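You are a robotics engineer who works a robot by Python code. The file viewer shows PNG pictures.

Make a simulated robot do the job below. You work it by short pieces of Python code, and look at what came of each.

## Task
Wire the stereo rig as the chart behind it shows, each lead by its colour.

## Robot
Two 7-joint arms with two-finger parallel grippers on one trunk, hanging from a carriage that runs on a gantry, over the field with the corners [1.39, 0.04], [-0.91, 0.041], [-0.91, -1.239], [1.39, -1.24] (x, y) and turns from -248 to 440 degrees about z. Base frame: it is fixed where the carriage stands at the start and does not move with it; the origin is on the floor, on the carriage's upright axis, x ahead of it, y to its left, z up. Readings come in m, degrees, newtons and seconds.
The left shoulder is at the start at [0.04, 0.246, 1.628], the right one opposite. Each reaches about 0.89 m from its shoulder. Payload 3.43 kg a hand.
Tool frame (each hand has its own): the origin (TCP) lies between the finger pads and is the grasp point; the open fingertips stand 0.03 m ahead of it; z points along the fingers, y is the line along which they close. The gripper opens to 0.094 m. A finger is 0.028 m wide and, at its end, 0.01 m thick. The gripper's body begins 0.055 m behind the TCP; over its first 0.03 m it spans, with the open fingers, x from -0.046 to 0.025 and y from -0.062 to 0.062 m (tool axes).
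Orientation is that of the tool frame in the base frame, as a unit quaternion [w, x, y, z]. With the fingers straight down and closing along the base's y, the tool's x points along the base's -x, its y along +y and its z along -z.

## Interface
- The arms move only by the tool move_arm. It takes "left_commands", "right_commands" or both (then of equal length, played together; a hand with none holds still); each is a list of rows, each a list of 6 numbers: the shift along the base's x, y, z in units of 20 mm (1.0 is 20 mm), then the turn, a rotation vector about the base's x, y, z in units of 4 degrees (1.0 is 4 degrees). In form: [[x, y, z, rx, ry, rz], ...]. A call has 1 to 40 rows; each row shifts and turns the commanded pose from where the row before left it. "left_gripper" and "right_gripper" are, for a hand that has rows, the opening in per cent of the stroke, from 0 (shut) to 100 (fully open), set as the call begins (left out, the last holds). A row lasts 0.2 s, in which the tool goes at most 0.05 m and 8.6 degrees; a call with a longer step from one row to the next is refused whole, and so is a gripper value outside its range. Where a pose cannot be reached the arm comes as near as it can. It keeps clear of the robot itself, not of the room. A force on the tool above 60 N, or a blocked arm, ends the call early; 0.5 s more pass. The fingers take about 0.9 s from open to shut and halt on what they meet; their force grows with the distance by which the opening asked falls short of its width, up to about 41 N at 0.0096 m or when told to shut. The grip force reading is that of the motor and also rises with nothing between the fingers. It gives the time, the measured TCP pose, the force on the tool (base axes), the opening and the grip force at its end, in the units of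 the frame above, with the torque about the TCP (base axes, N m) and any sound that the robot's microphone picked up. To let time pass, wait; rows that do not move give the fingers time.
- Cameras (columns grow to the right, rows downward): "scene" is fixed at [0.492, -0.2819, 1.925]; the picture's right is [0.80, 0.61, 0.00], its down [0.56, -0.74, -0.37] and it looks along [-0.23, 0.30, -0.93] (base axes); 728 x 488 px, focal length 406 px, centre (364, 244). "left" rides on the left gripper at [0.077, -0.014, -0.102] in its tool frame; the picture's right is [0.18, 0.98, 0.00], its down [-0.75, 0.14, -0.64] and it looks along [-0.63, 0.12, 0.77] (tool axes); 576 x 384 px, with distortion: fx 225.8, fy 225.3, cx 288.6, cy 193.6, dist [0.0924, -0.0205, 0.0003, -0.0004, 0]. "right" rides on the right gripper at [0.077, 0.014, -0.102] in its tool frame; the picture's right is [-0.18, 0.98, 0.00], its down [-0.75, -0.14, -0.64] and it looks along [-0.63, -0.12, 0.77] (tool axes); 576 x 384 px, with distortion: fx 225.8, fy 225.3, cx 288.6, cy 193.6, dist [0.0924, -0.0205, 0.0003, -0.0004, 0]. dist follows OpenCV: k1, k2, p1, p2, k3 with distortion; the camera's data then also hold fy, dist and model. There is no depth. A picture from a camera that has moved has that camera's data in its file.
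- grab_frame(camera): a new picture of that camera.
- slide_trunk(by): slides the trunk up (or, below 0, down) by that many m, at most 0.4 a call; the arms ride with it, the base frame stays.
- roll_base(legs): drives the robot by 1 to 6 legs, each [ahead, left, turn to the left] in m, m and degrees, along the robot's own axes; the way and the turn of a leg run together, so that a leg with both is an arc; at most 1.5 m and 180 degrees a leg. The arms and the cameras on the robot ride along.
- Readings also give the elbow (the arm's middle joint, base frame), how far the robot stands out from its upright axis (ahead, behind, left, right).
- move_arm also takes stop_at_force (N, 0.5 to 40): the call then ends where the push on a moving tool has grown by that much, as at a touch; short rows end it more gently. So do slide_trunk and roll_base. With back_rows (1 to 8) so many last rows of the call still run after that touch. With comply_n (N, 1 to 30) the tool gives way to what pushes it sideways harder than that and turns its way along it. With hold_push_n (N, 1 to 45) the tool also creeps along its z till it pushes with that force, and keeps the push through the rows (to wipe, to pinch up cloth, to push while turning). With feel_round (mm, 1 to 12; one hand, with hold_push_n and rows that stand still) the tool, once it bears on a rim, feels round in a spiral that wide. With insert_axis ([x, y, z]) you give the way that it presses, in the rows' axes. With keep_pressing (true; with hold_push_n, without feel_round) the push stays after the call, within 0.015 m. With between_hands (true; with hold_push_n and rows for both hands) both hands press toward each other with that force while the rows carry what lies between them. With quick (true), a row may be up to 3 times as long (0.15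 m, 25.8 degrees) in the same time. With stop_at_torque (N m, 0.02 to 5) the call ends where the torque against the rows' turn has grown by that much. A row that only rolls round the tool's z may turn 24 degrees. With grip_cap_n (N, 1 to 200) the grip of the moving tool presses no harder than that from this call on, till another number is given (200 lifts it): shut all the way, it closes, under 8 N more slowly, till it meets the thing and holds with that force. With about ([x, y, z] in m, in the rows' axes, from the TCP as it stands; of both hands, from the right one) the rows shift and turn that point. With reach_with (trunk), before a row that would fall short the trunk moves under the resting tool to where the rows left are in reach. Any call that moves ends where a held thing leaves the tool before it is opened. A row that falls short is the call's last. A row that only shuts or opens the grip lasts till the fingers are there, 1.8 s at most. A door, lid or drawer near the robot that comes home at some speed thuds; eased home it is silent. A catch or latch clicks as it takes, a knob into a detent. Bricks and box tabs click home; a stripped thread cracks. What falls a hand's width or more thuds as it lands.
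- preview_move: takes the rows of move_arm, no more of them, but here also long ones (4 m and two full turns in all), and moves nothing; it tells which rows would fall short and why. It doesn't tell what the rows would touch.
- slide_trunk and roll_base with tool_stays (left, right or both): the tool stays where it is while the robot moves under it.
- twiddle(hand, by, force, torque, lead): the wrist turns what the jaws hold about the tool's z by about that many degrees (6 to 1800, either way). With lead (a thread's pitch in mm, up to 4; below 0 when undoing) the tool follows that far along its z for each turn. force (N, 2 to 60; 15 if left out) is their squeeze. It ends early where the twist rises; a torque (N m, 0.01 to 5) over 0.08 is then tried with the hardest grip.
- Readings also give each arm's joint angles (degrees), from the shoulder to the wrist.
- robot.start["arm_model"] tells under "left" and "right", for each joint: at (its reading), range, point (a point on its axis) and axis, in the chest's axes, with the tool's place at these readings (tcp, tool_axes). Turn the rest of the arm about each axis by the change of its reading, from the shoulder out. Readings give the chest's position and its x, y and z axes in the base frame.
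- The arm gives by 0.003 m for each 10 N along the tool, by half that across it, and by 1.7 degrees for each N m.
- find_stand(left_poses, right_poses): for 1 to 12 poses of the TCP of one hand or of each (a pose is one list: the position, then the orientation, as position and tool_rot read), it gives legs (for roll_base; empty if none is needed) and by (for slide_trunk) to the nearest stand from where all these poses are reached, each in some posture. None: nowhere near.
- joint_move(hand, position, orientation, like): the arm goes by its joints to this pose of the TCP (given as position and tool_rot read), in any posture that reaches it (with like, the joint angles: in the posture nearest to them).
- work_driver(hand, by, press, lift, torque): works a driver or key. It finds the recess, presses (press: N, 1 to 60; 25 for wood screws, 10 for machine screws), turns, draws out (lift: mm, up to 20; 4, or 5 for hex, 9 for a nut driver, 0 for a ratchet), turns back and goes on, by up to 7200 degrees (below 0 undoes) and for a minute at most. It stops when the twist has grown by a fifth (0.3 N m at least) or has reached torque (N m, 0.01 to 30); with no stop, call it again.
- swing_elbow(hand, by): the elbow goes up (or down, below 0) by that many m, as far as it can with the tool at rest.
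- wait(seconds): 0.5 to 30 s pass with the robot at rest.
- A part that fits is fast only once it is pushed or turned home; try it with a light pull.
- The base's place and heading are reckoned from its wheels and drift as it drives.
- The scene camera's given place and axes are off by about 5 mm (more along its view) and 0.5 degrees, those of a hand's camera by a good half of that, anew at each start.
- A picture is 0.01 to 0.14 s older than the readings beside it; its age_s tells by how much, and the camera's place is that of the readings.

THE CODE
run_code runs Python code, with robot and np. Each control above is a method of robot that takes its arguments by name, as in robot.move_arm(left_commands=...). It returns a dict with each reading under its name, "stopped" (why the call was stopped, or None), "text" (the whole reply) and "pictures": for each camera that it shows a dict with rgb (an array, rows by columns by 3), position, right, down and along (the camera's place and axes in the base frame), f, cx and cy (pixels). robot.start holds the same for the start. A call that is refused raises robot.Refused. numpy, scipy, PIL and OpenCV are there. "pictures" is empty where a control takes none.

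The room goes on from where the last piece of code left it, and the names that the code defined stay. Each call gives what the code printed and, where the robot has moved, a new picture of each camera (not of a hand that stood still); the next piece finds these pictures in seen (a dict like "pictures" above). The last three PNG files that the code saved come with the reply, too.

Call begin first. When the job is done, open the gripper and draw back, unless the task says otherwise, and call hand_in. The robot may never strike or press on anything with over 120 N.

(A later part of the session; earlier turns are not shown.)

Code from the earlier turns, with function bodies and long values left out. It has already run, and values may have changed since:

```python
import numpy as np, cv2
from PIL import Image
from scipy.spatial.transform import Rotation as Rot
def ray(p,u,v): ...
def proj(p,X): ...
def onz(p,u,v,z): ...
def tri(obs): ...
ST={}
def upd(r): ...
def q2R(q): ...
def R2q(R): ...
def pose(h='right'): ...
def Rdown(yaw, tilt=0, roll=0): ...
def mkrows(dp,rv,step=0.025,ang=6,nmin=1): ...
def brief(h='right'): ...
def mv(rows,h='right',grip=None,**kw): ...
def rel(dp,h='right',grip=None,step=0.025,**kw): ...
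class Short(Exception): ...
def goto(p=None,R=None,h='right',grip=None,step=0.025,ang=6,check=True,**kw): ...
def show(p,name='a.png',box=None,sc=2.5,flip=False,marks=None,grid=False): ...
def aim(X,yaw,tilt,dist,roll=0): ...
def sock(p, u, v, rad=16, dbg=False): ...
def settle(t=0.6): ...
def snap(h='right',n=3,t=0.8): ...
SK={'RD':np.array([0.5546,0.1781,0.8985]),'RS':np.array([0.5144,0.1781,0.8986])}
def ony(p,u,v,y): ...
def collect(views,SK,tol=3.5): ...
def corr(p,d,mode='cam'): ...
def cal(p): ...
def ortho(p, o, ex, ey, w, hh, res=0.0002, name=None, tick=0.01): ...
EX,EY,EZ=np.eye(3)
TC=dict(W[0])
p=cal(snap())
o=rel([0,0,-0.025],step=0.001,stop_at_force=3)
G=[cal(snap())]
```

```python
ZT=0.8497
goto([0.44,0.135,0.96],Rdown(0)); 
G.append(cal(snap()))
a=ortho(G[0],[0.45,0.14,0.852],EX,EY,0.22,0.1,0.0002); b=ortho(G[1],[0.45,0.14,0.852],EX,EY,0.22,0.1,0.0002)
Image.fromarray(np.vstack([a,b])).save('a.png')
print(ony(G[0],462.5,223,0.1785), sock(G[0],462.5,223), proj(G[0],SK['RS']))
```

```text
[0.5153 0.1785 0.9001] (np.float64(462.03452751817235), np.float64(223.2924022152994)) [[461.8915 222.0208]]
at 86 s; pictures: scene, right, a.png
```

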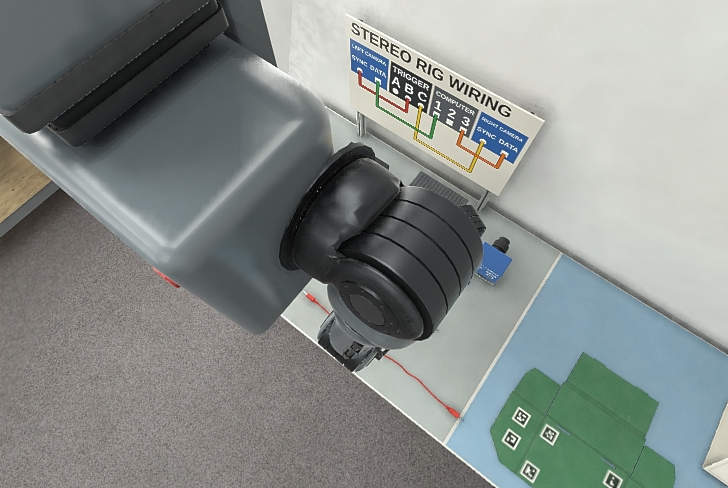

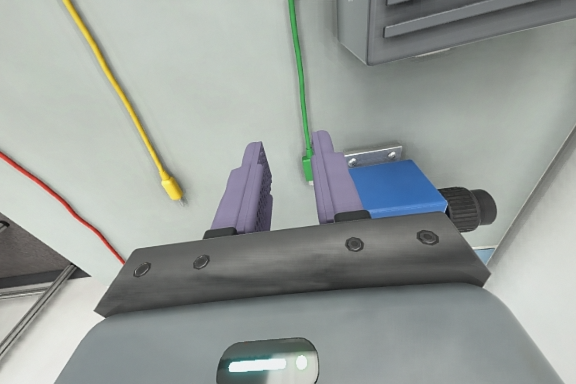

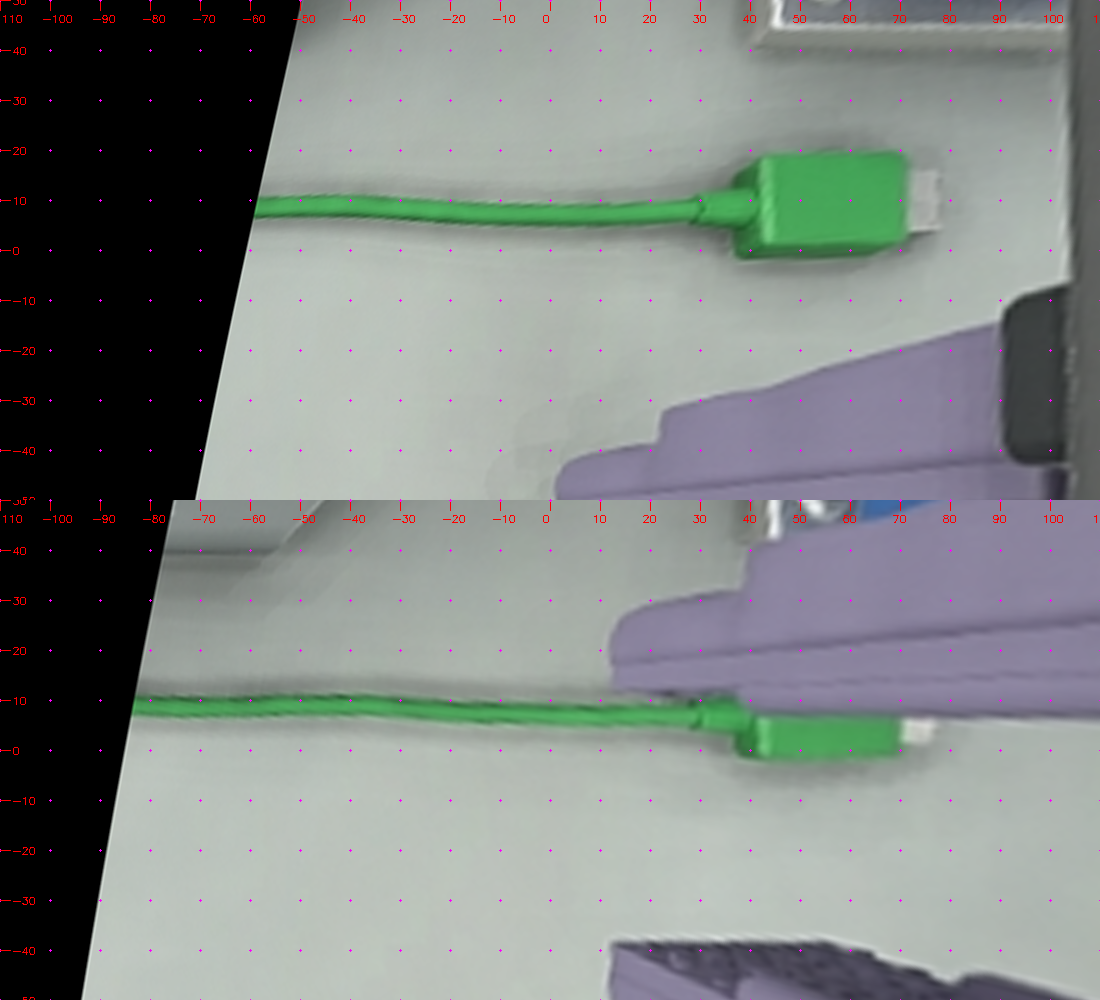

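```python
def fine(p,R=None,h='right',tol=0.0007,n=3,**kw):
    for i in range(n):
        settle(0.5)
        p0,R0=pose(h)
        ea=0 if R is None else np.linalg.norm(Rot.from_matrix(R@R0.T).as_rotvec(degrees=True))
        if np.linalg.norm(p0-p)<tol and ea<0.5: break
        goto(p,R,h,check=False,**kw)
goto([0.434,0.1465,0.96],Rdown(0),grip=18)
fine(np.array([0.434,0.1465,0.96]),Rdown(0)); brief()
o=goto([0.434,0.1465,0.89],None,step=0.005,stop_at_force=5); brief()
if not o['stopped']:
    settle()
    o=goto([0.434,0.1465,0.8803],None,step=0.001,stop_at_force=4); settle(); brief()
show(snap(),'a.png',(188,70,388,250),5)
```

```text
right p [0.4333 0.1466 0.96  ] yaw 0.1 z [-0.002  0.002 -1.   ] F [-0.3, 0.6, -0.5] T [0.0, 0.03, 0.02] gap 0.0175 gf 0.1 stop None J [-9.0, -6.7, -1.3, 86.5, 28.5, -75.8, 61.9] []
right p [0.4344 0.1457 0.8918] yaw 0.0 z [-0.002  0.002 -1.   ] F [1.0, 0.1, -0.3] T [-0.01, 0.0, -0.01] gap 0.0175 gf 0.0 stop None J [-4.0, -10.2, 6.7, 70.2, 21.6, -63.3, 62.5] []
STOPPED stopped in row 12 (right hand): the force on the tool changed by as much as was asked; the commanded pose now lies on the row's line, as far along as the tool got
right p [0.4333 0.1474 0.8789] yaw 0.0 z [-0.002  0.002 -1.   ] F [0.0, 0.6, 0.5] T [-0.04, -0.02, -0.02] gap 0.0175 gf 0.3 stop None J [-2.5, -10.3, 7.8, 66.7, 20.5, -61.1, 62.9] []
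at 98 s; pictures: scene, right, a.png
```

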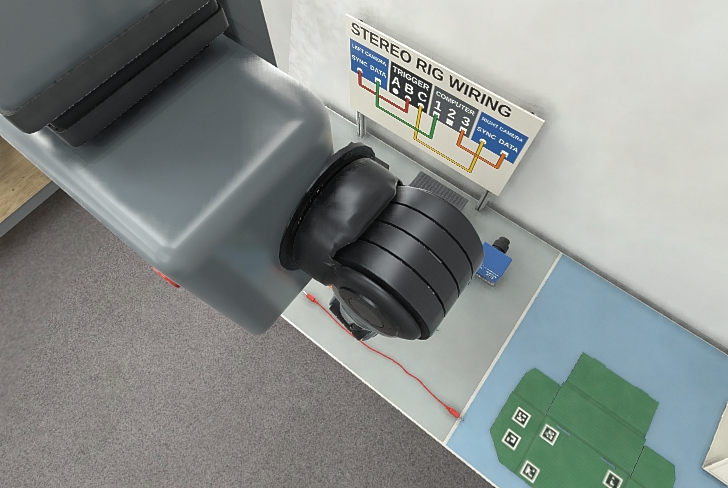

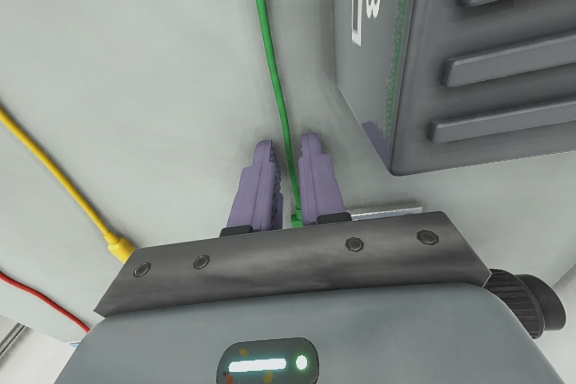

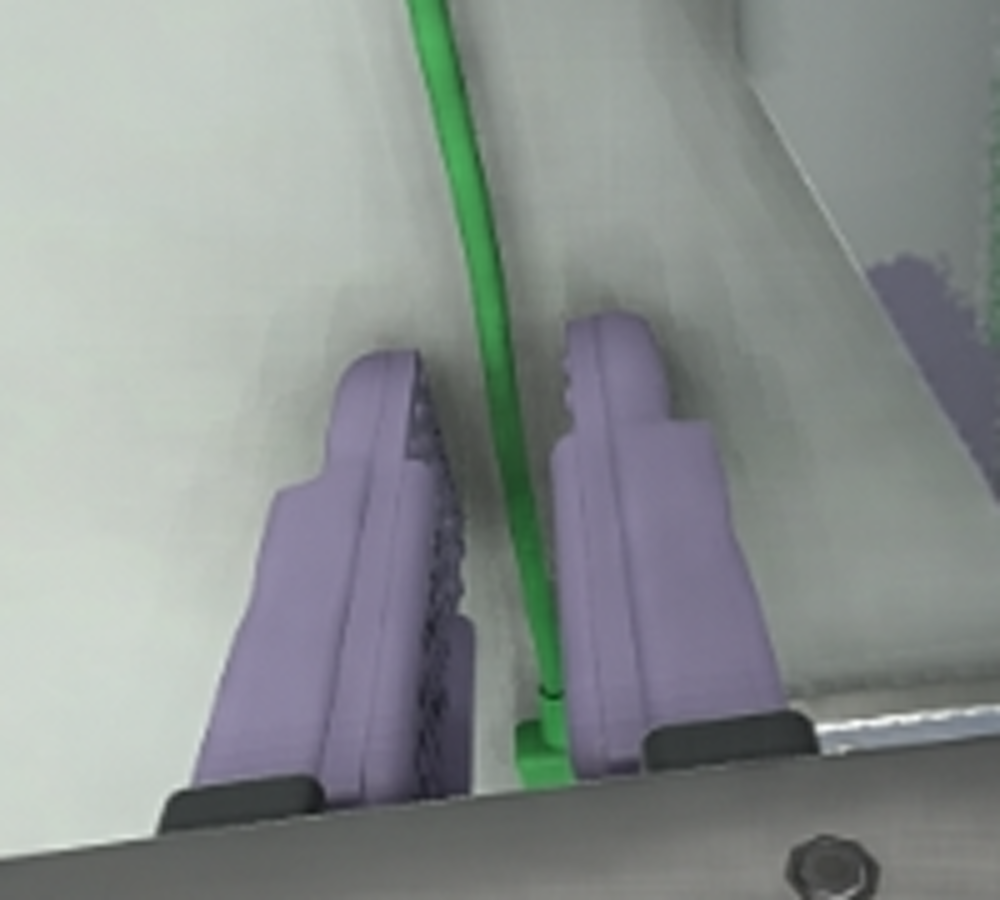

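```python
Z6=[[0.]*6]
def grip(g,h='right',**kw): return mv(Z6,h,grip=g,**kw)
rel([0,0,0.0005])
grip(0,grip_cap_n=10); brief()
rel([0,0,0.004],step=0.004); 
rel([-0.025,-0.065,0],step=0.008); brief()
rel([0,0,-0.002])
grip(30); rel([0,0,0.04]); 
goto([0.46,0.08,0.93],Rdown(0),grip=70)
G=[cal(snap())]
ortho(G[0],[0.47,0.08,0.858],EX,EY,0.14,0.1,0.0001,'a.png')
```

```text
right p [0.4332 0.1479 0.8812] yaw 0.0 z [-0.002  0.002 -1.   ] F [0.7, -0.3, 1.2] T [0.02, 0.03, 0.05] gap 0.0032 gf 25.6 stop None J [-2.7, -10.3, 7.7, 67.0, 20.6, -61.3, 62.8] []
right p [0.4072 0.0812 0.8846] yaw 0.1 z [-0.002  0.002 -1.   ] F [0.6, -0.3, -0.6] T [0.03, -0.03, -0.04] gap 0.0034 gf 9.6 stop None J [-14.1, -10.8, 2.2, 77.6, 20.7, -61.0, 66.2] []
at 107 s; pictures: scene, right, a.png
```

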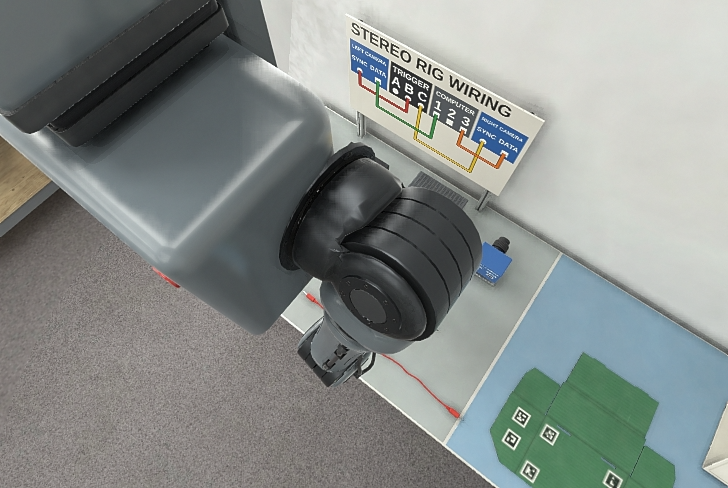

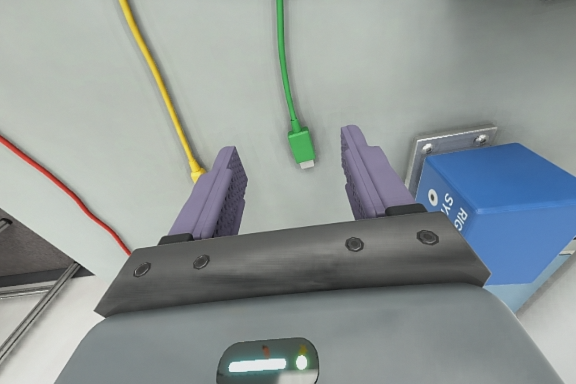

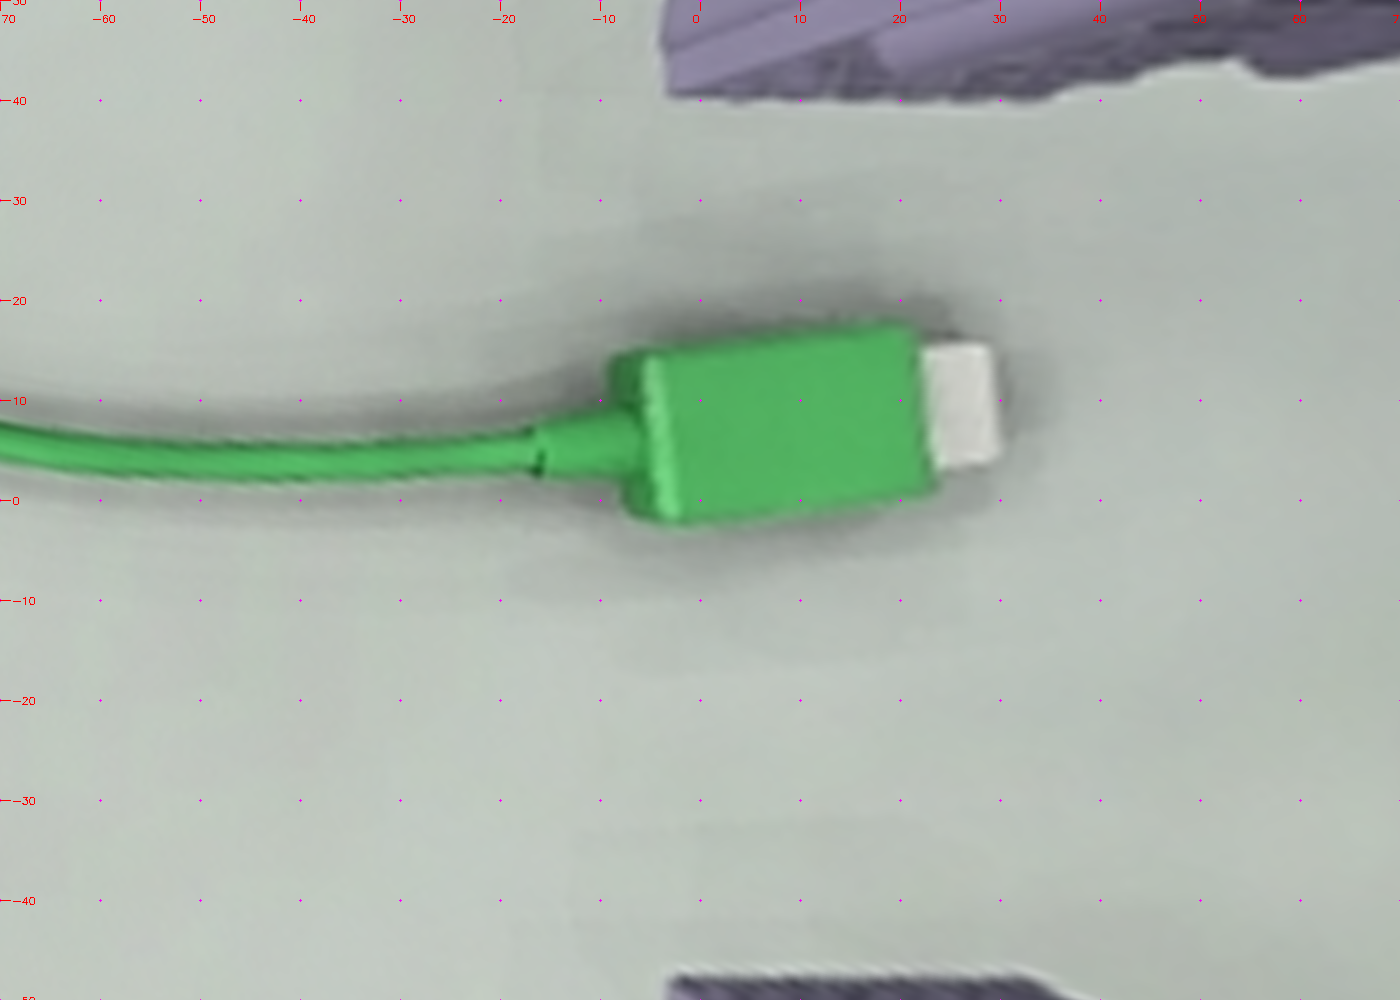

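```python
def hd(yaw): return np.array([np.cos(np.radians(yaw)),np.sin(np.radians(yaw)),0])
def lower_on(front,yaw,back=0.018,op=32,ztop=0.8587,zh=0.905):
    c=np.array([front[0],front[1],0])-back*hd(yaw); R=Rdown(yaw)
    p0,_=pose()
    goto([c[0],c[1],max(zh,min(p0[2],0.93))],R,grip=op)
    goto([c[0],c[1],0.895],R,step=0.01)
    fine(np.array([c[0],c[1],0.895]),R)
    settle(0.5)
    o=rel([0,0,0.884-pose()[0][2]],step=0.002,stop_at_force=4)
    if not o['stopped']:
        o=rel([0,0,-0.008],step=0.0007,stop_at_force=2.5)
    settle(0.5); brief()
def toolview(p,z,name=None,res=0.00007):
    # ortho in the tool frame on the plane tool z; picture up = heading
    return ortho(TCof(p),[-0.012,0,z],[0,-1,0],[-1,0,0],0.05,0.07,res,name,tick=0.005)
def TCof(p):
    q=dict(TC); q['rgb']=p['rgb']; return q
lower_on((0.4925,0.0895),7)
p=snap(); toolview(p,0.021,'a.png')
```

```text
STOPPED stopped in row 8 (right hand): the force on the tool changed by as much as was asked; the commanded pose now lies on the row's line, as far along as the tool got
right p [0.4735 0.0872 0.8797] yaw 7.1 z [-0.0021  0.0019 -1.    ] F [-0.4, 0.1, 0.3] T [0.03, 0.01, 0.0] gap 0.03 gf 0.1 stop None J [-12.0, -8.7, 11.8, 76.4, 12.5, -62.3, 57.6] []
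at 118 s; pictures: scene, right, a.png
```

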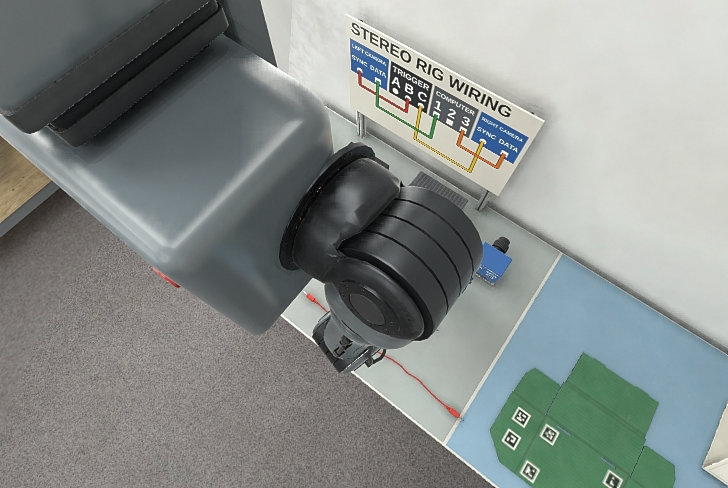

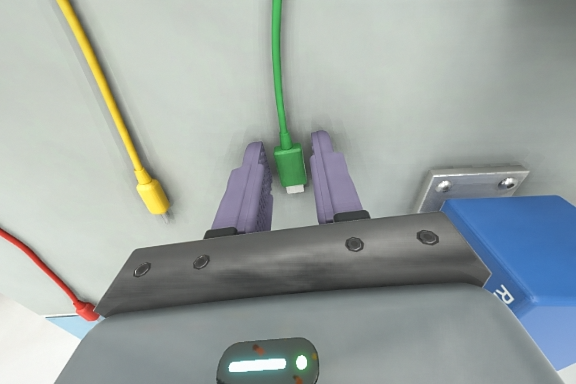

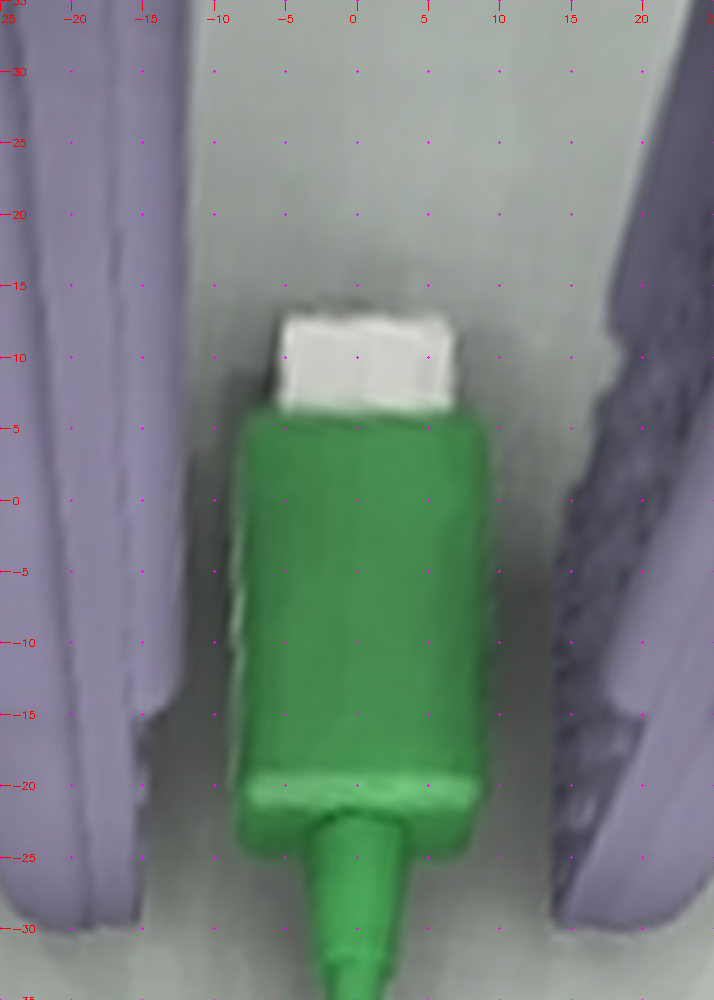

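```python
rel([0,0,0.0003])
grip(0,grip_cap_n=200); settle(); brief()
p1=snap()
rel([0,0,0.03],step=0.006); brief()
p2=snap()
Image.fromarray(np.hstack([toolview(p1,0.021),toolview(p2,0.021)])).save('a.png')
```

```text
right p [0.4725 0.0884 0.8803] yaw 7.1 z [-0.0041  0.0017 -1.    ] F [-0.3, -0.1, 0.9] T [0.0, 0.01, 0.0] gap 0.0166 gf 41.1 stop None J [-12.1, -8.8, 11.8, 76.7, 12.5, -62.5, 57.6] []
right p [0.4728 0.0879 0.9098] yaw 7.2 z [-0.0021  0.0019 -1.    ] F [-0.2, -0.6, 0.4] T [0.01, 0.02, -0.01] gap 0.0166 gf 40.7 stop None J [-14.6, -8.6, 9.9, 83.8, 14.6, -67.3, 56.8] []
at 123 s; pictures: scene, right, a.png
```

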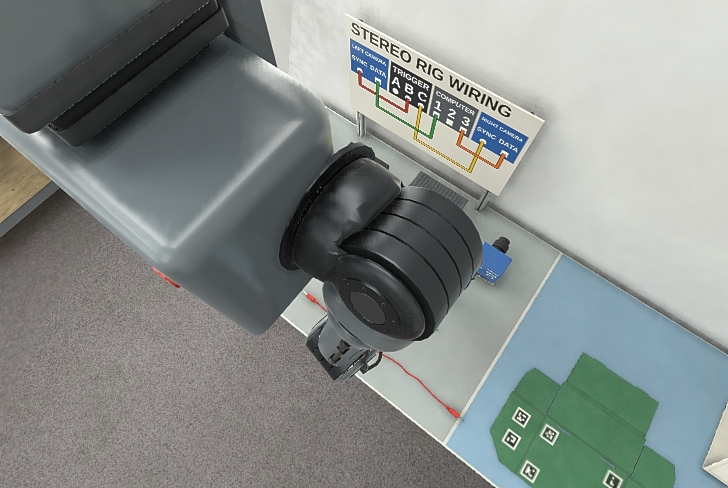

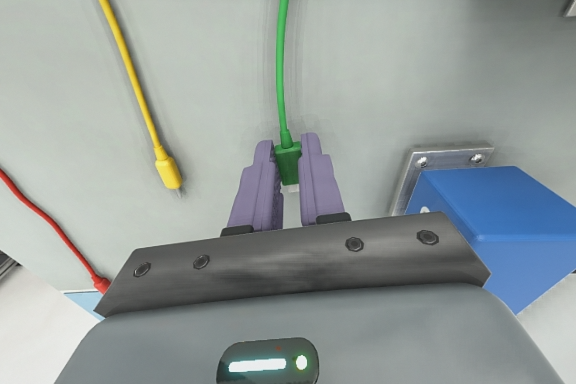

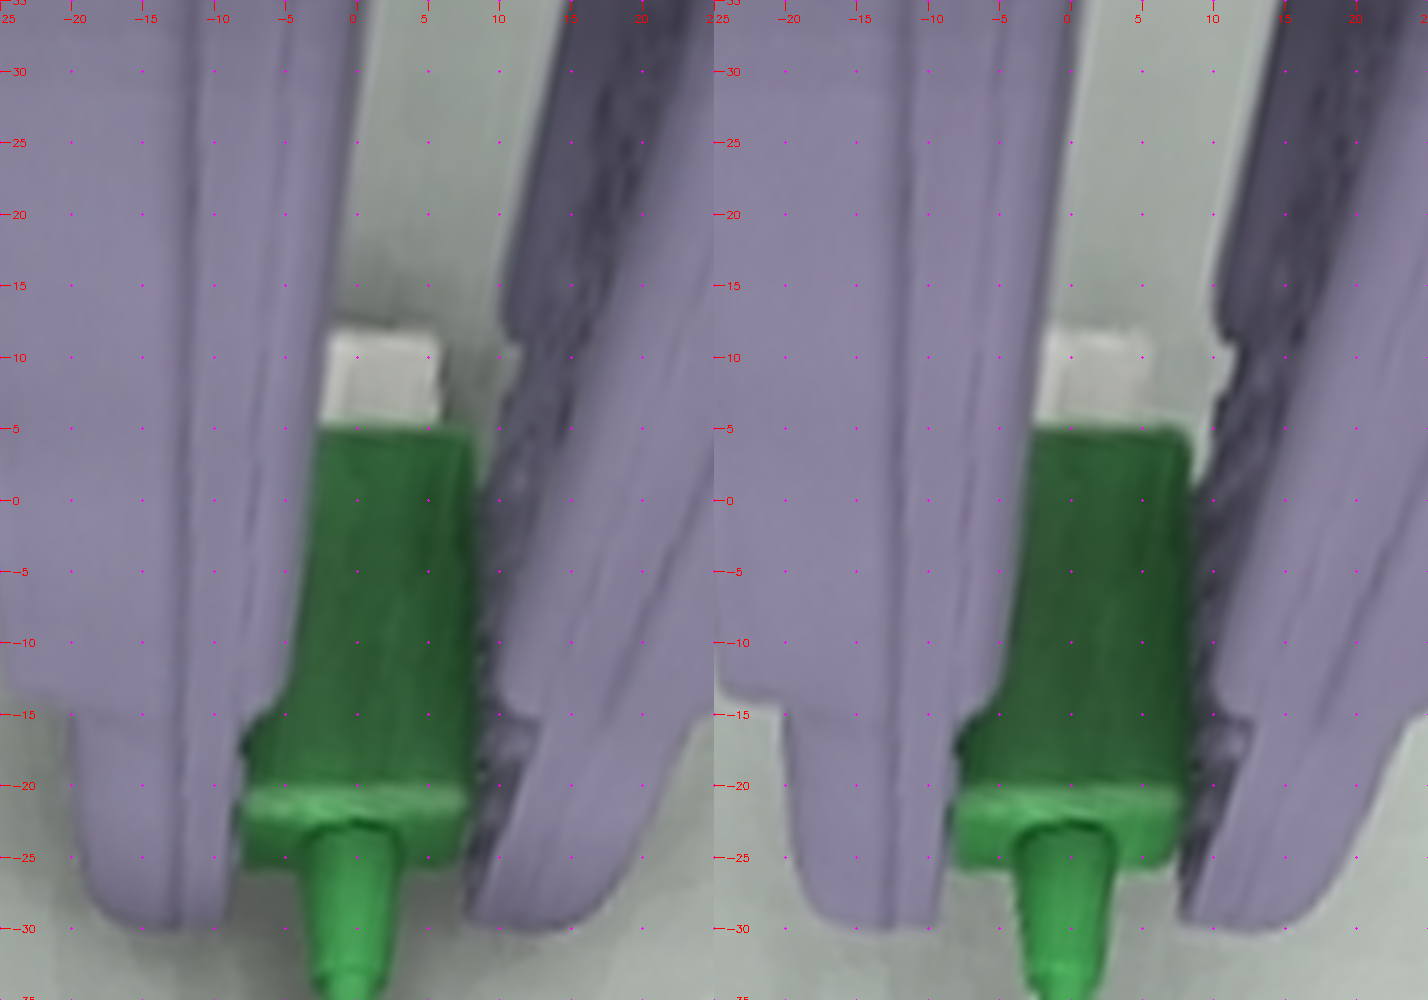

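```python
goto([0.42,0.02,0.925],Rdown(20),step=0.015)
goto([0.33,0.02,0.925],Rdown(60),step=0.015)
goto([0.27,0.06,0.925],Rdown(90),step=0.015); brief()
TIP=np.array([-0.0265,-0.0003,0.0262])
FY=90.2
def tcp_for(S,stand,yaw=None):
    yaw=FY if yaw is None else yaw
    R=Rdown(yaw); return np.array(S)-stand*hd(yaw)-R@TIP,R
p,R=tcp_for(SK['C1'],0.02); goto(p,R,step=0.012); fine(p,R); brief()
q=snap(); qc=cal(q)
show(q,'a.png',(230,130,350,240),9,marks=list(proj(qc,SK['C1']))+list(proj(TC,TIP)),flip=True)
for k in SK: 
    u,v=proj(qc,SK[k])[0]; print(k,u,v,sock(q,u,v,rad=22) if 25<u<550 and 25<v<230 else None)
```

```text
right p [0.2695 0.0626 0.9237] yaw 90.2 z [-0.0042 -0.0042 -1.    ] F [-1.0, -0.1, -0.1] T [0.0, -0.04, 0.04] gap 0.017 gf 41.0 stop None J [-11.2, 4.8, -35.1, 82.9, 6.9, -70.9, 28.0] []
right p [0.269  0.1325 0.9264] yaw 90.5 z [ 0.0042  0.0014 -1.    ] F [-0.3, -0.5, -0.5] T [0.01, 0.02, 0.01] gap 0.0167 gf 40.7 stop None J [-2.5, 0.3, -30.7, 74.2, 4.0, -71.9, 25.9] []
RD -30.829931499984752 251.1431276278342 None
RS 12.27575480211516 245.47839342274958 None
C3 190.19591419699805 222.0252748636301 (np.float64(188.78397257449222), np.float64(221.9489895865553))
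C2 244.7726131846997 214.97253201920978 None
C1 301.17724438979604 207.9940117480935 (np.float64(295.7736191860465), np.float64(208.22940891472868))
at 132 s; pictures: scene, right, a.png
```

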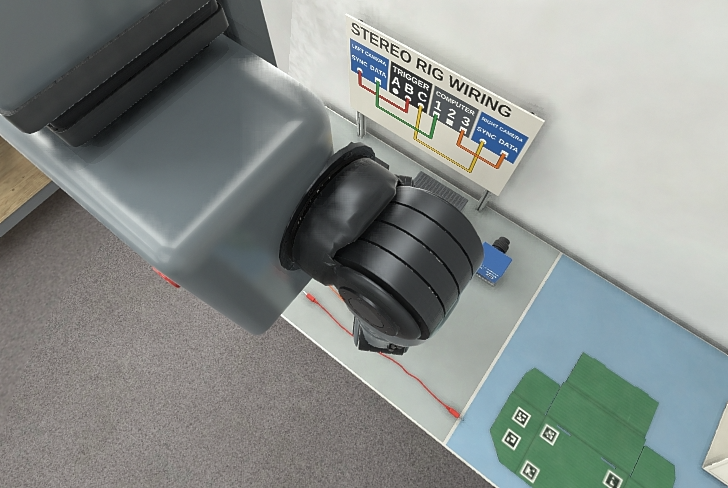

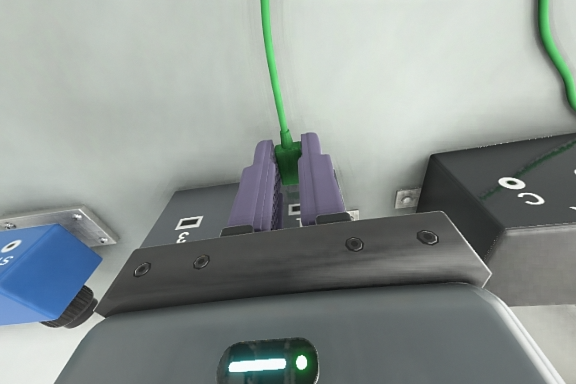

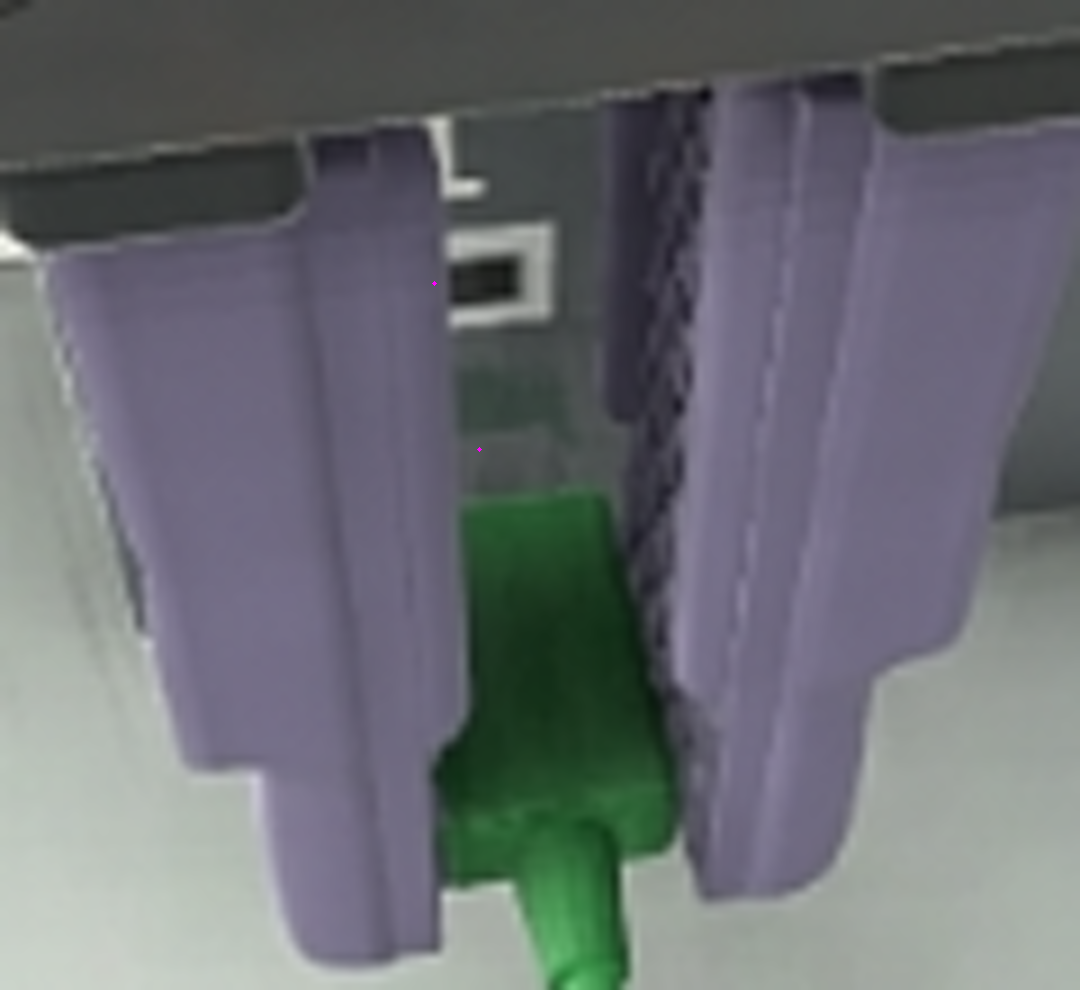

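```python
def faceview(q,S,name=None,kind='usb',res=0.00005,w=0.036,hh=0.03):
    qc=cal(q); ex=np.array([np.sin(np.radians(FY)),-np.cos(np.radians(FY)),0]); n=hd(FY)
    im=ortho(qc,S,ex,EZ,w,hh,res,None,tick=0.005)
    t=qc['tp2']+qc['tR2']@TIP; d=(np.array(S)-t)@n
    l=t+n*d-np.array(S); a,b=l@ex,l[2]
    f=lambda a,b:(int(im.shape[1]/2+a/res),int(im.shape[0]/2-b/res))
    if kind=='usb': cv2.rectangle(im,f(a-0.006,b+0.00225),f(a+0.006,b-0.00225),(0,255,255),1)
    else: cv2.circle(im,f(a,b),int(0.002/res),(0,255,255),1)
    print('standoff %.4f tip offset x %.4f z %.4f'%(d,a,b))
    if name: Image.fromarray(im).save(name)
    return im
Image.fromarray(np.hstack([faceview(q,SK['C1']),faceview(q,SK['C3'])])).save('a.png')
print(ony(qc,*sock(q,513,184),0.179), ony(qc,*sock(q,189,222),0.1787))
```

```text
standoff 0.0198 tip offset x 0.0007 z 0.0008
standoff 0.0193 tip offset x -0.0911 z 0.0012
[0.128  0.179  0.9002] [0.3624 0.1787 0.8994]
at 132 s; pictures: a.png
```

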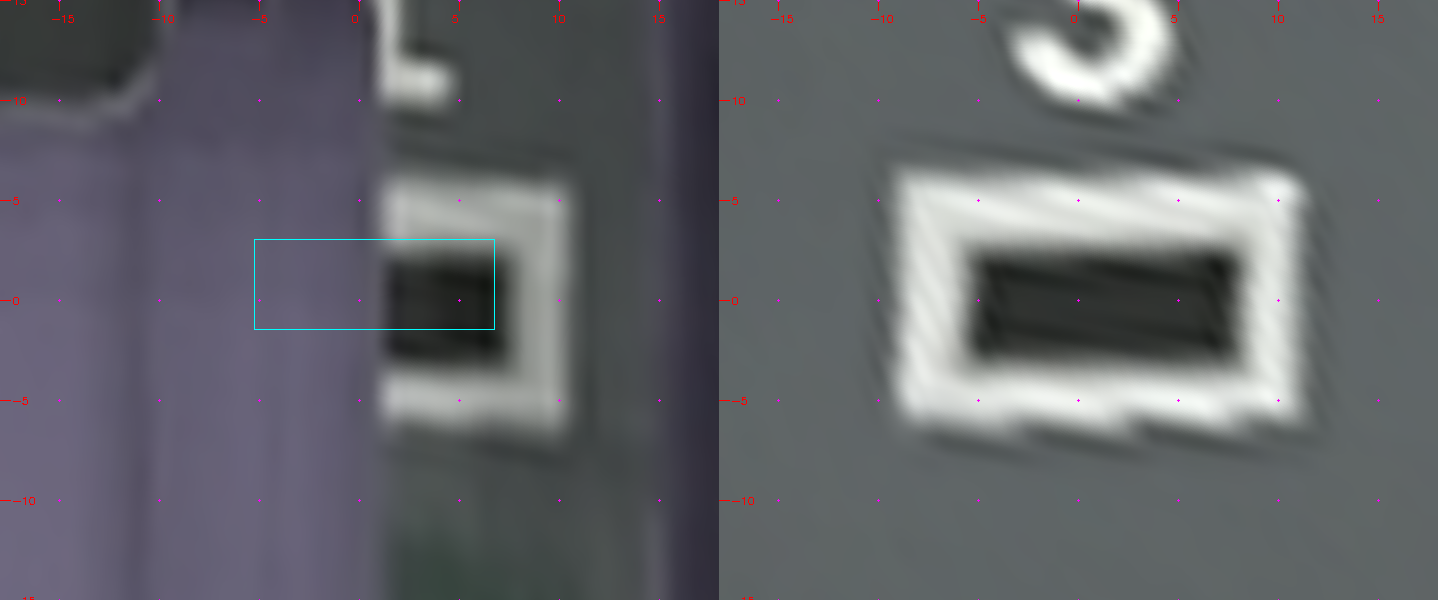

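```python
rel([0,0.014,-0.0012],step=0.004); q=snap(); brief()
Image.fromarray(np.hstack([faceview(q,SK['C1']),faceview(q,SK['C3'])])).save('a.png')
```

```text
right p [0.2684 0.1472 0.9248] yaw 90.5 z [ 0.0042  0.0014 -1.    ] F [0.8, 0.3, 0.2] T [0.0, 0.0, -0.02] gap 0.0167 gf 41.1 stop None J [-0.4, -0.8, -29.8, 71.5, 3.4, -71.5, 25.5] []
standoff 0.0051 tip offset x -0.0014 z -0.0014
standoff 0.0047 tip offset x -0.0932 z -0.0010
at 134 s; pictures: scene, right, a.png
```

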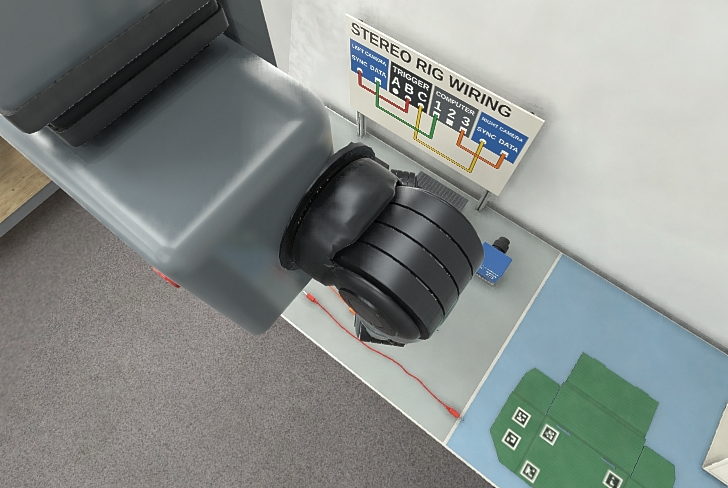

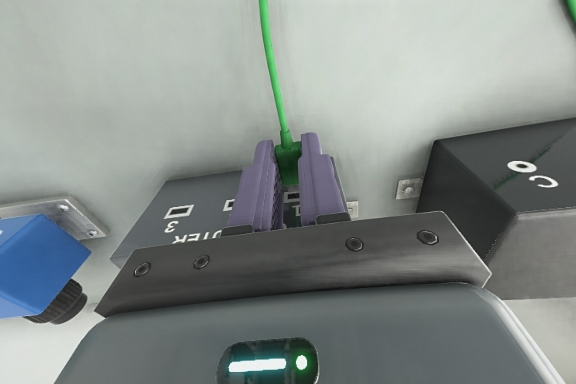

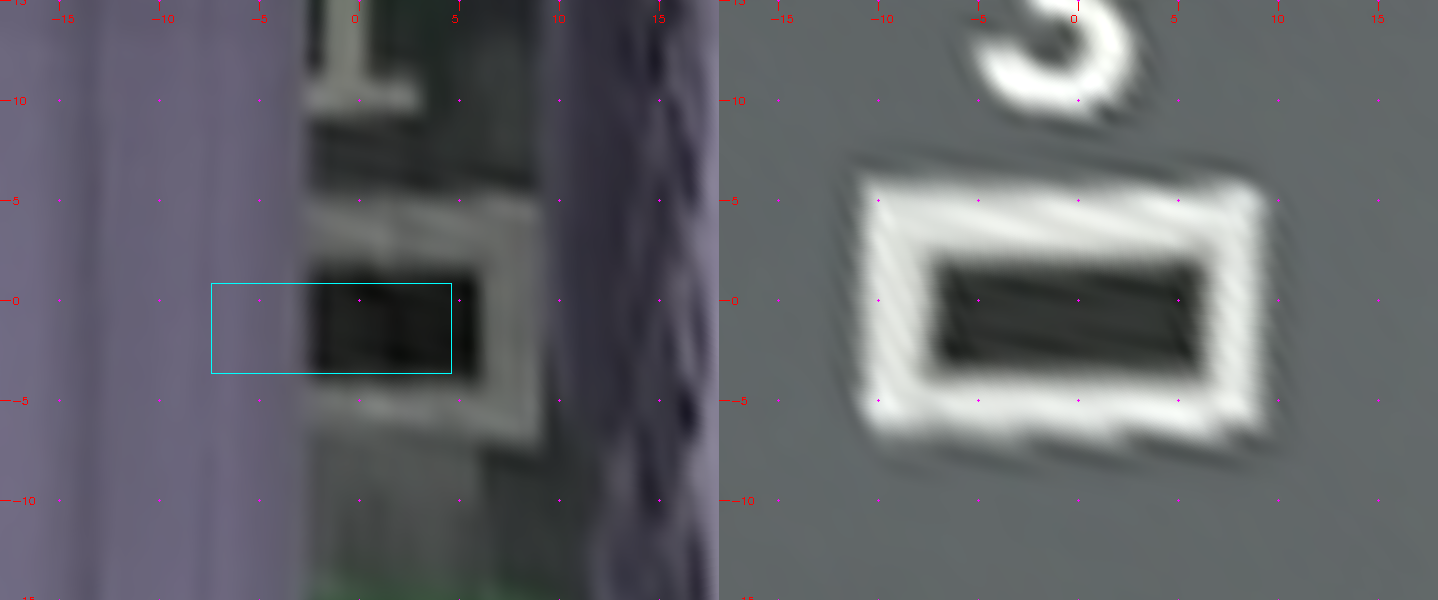

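```python
def depth(S):
    p,R=pose(); return ((p+R@TIP)-S)@hd(FY)
rel([0.0007,0.001,0.0003]); settle()
o=rel(hd(FY)*0.014,step=0.0007,stop_at_force=6); brief(); print('depth',depth(SK['C1'])); print(o['text'][:200])
q=snap(); brief()
Image.fromarray(np.hstack([faceview(q,SK['C1']),faceview(q,SK['C3'])])).save('a.png')
```

```text
STOPPED stopped in row 6 (right hand): the force on the tool changed by as much as was asked; the commanded pose now lies on the row's line, as far along as the tool got
right p [0.269  0.1509 0.9258] yaw 90.5 z [ 0.0042  0.0014 -1.    ] F [1.1, -0.8, 2.3] T [0.08, -0.01, -0.02] gap 0.0167 gf 41.5 stop stopped in row 6 (right hand): the force on the tool changed by as much as was asked; the commanded pose now lies on the row's line, as far along as the tool got J [0.0, -0.9, -29.4, 71.1, 3.2, -71.5, 25.4] []
depth -0.0014165039755987786
clock: 137.1
left_position: [-0.2472, 0.1254, 1.1788]
left_tool_rot: [-0.105, 0.847, -0.486, -0.186]
left_wrist_force: [1.1, 0.3, -0.2]
left_wrist_torque: [-0.01, 0.0, -0.01]
left_finger_gap: 0.0937
l
right p [0.269  0.1509 0.9258] yaw 90.5 z [ 0.0042  0.0014 -1.    ] F [1.2, -1.1, 2.6] T [0.07, -0.01, 0.0] gap 0.0167 gf 41.4 stop None J [0.0, -0.9, -29.4, 71.1, 3.2, -71.5, 25.4] []
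standoff 0.0006 tip offset x -0.0003 z -0.0002
standoff 0.0002 tip offset x -0.0921 z 0.0002
at 138 s; pictures: scene, right, a.png
```

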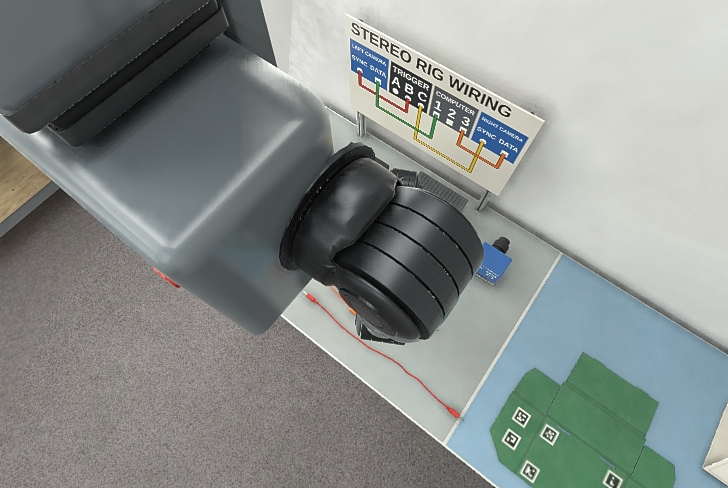

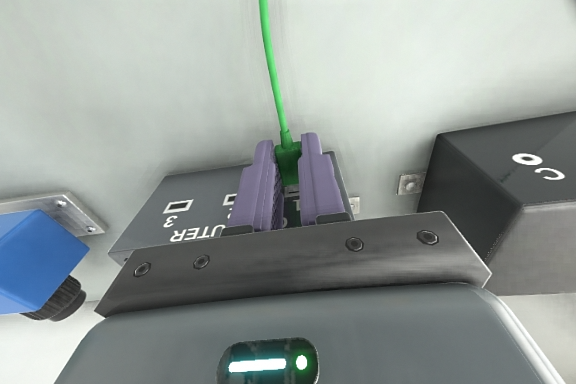

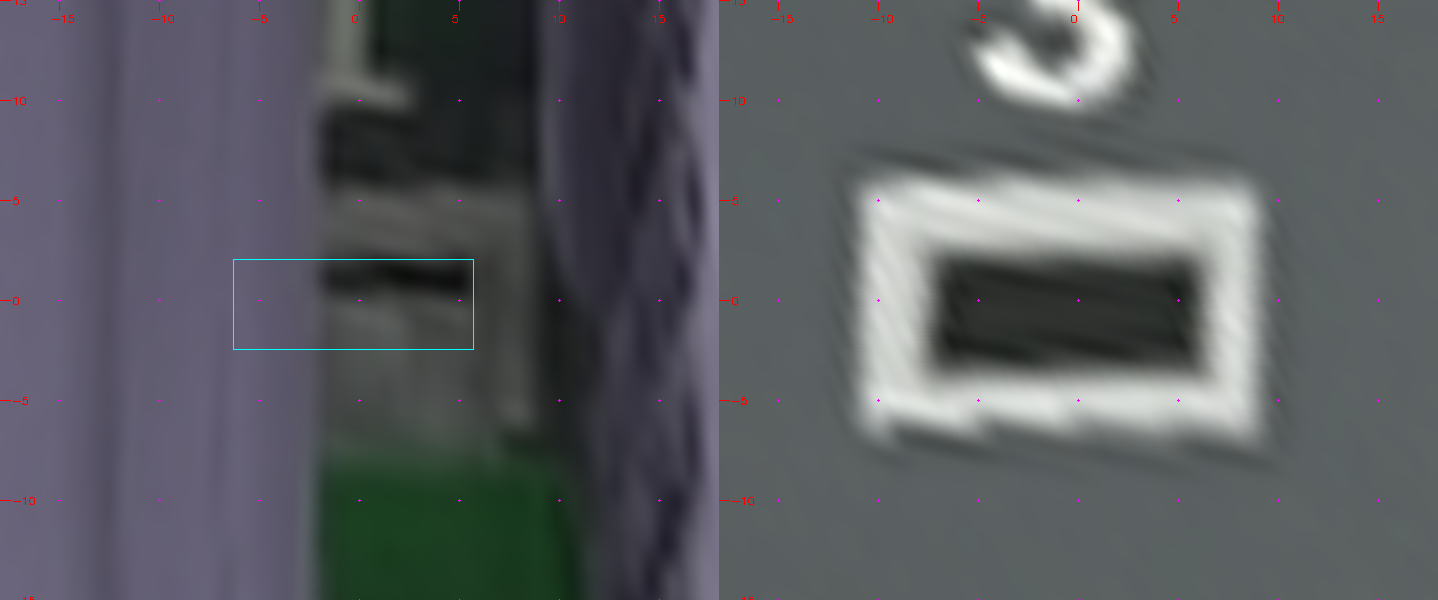

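```python
rel([0,-0.0015,0]); rel([-0.0002,0,0.0011]); settle()
o=rel(hd(FY)*0.012,step=0.0007,stop_at_force=8); brief(); print('depth',depth(SK['C1']))
q=snap(); brief()
Image.fromarray(np.hstack([faceview(q,SK['C1']),faceview(q,SK['C3'])])).save('a.png')
```

```text
STOPPED stopped in row 15 (right hand): the force on the tool changed by as much as was asked; the commanded pose now lies on the row's line, as far along as the tool got
right p [0.2698 0.1547 0.9263] yaw 90.3 z [ 0.0057  0.     -1.    ] F [1.0, -2.2, -0.4] T [-0.04, -0.02, -0.05] gap 0.0167 gf 40.7 stop stopped in row 15 (right hand): the force on the tool changed by as much as was asked; the commanded pose now lies on the row's line, as far along as the tool got J [0.7, -1.3, -29.2, 70.4, 3.1, -71.7, 25.3] []
depth 0.0023428880942976296
right p [0.2698 0.1547 0.9263] yaw 90.3 z [ 0.0057  0.     -1.    ] F [1.0, -1.6, 0.3] T [-0.05, -0.02, -0.02] gap 0.0167 gf 41.3 stop None J [0.7, -1.3, -29.2, 70.4, 3.1, -71.7, 25.3] []
standoff -0.0022 tip offset x 0.0002 z -0.0003
standoff -0.0026 tip offset x -0.0916 z 0.0002
at 144 s; pictures: scene, right, a.png
```

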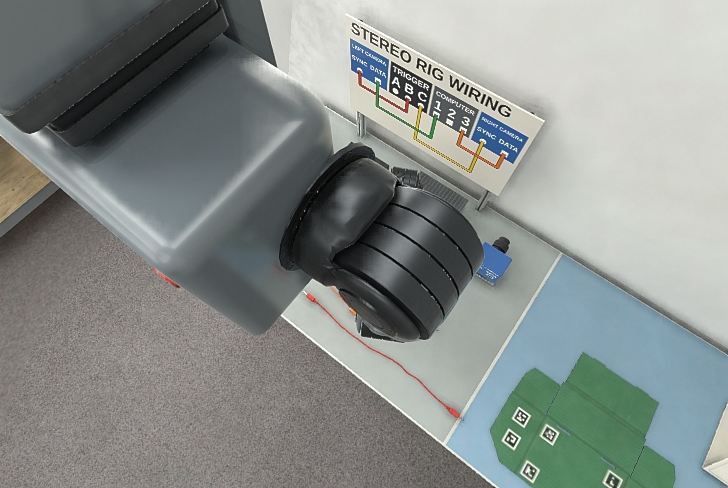

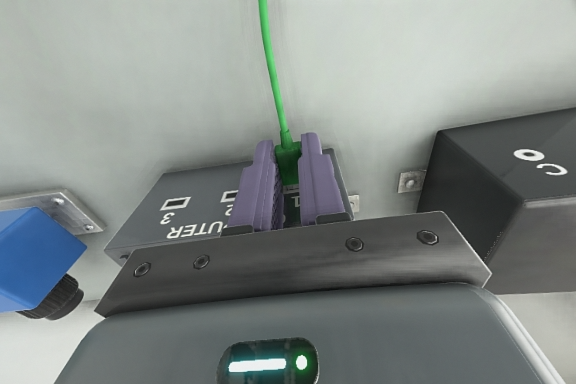

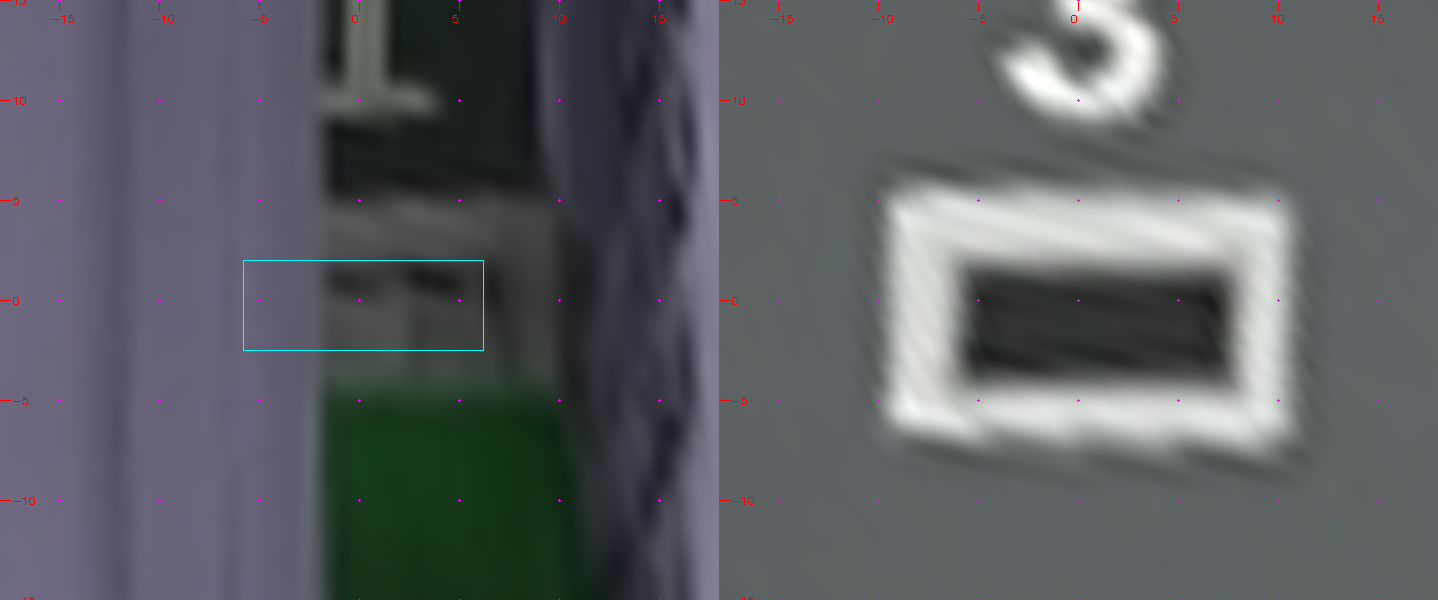

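```python
o=rel(hd(FY)*0.012,step=0.0007,stop_at_force=18); brief(); print('depth',depth(SK['C1'])); print([ (k,v) for k,v in o.items() if k not in('pictures','text') and not k.startswith(('left','right'))]); print(o['text'][-300:])
q=snap(); brief()
Image.fromarray(np.hstack([faceview(q,SK['C1']),faceview(q,SK['C3'])])).save('a.png')
```

```text
right p [0.2695 0.1613 0.9262] yaw 90.6 z [ 0.0029 -0.0113 -0.9999] F [0.0, -13.3, 5.4] T [-0.18, 0.01, -0.06] gap 0.0167 gf 41.2 stop None J [2.0, -2.0, -28.3, 68.8, 2.4, -72.2, 24.8] []
depth 0.008646960464367238
[('stopped', None), ('clock', 147.8), ('trunk travel left (down, up)', [-0.751, 0.03]), ('robot x, y, heading', [0.199, -0.2069, 89.3]), ('stands out', [0.423, 0.094, 0.515, 0.31]), ('chest position', [0.2013, -0.208, 1.5985]), ('chest axes', [[0.0098, 1.0, -0.0018], [-1.0, 0.0098, -0.0001], [-0.0001, 0.0018, 1.0]]), ('heard', 'snap')]
 the tool's z of: [50.0, -340.0]
trunk travel left (down, up): [-0.751, 0.03]
robot x, y, heading: [0.199, -0.2069, 89.3]
stands out: [0.423, 0.094, 0.515, 0.31]
chest position: [0.2013, -0.208, 1.5985]
chest axes: [[0.0098, 1.0, -0.0018], [-1.0, 0.0098, -0.0001], [-0.0001, 0.0018, 1.0]]
heard: snap
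right p [0.2695 0.1613 0.9262] yaw 90.6 z [ 0.0057 -0.0141 -0.9999] F [0.4, -14.0, 5.9] T [-0.16, -0.01, -0.08] gap 0.0167 gf 40.8 stop None J [2.0, -2.0, -28.3, 68.8, 2.5, -72.2, 24.8] []
standoff -0.0085 tip offset x 0.0001 z -0.0006
standoff -0.0090 tip offset x -0.0917 z -0.0002
at 149 s; pictures: scene, right, a.png
```

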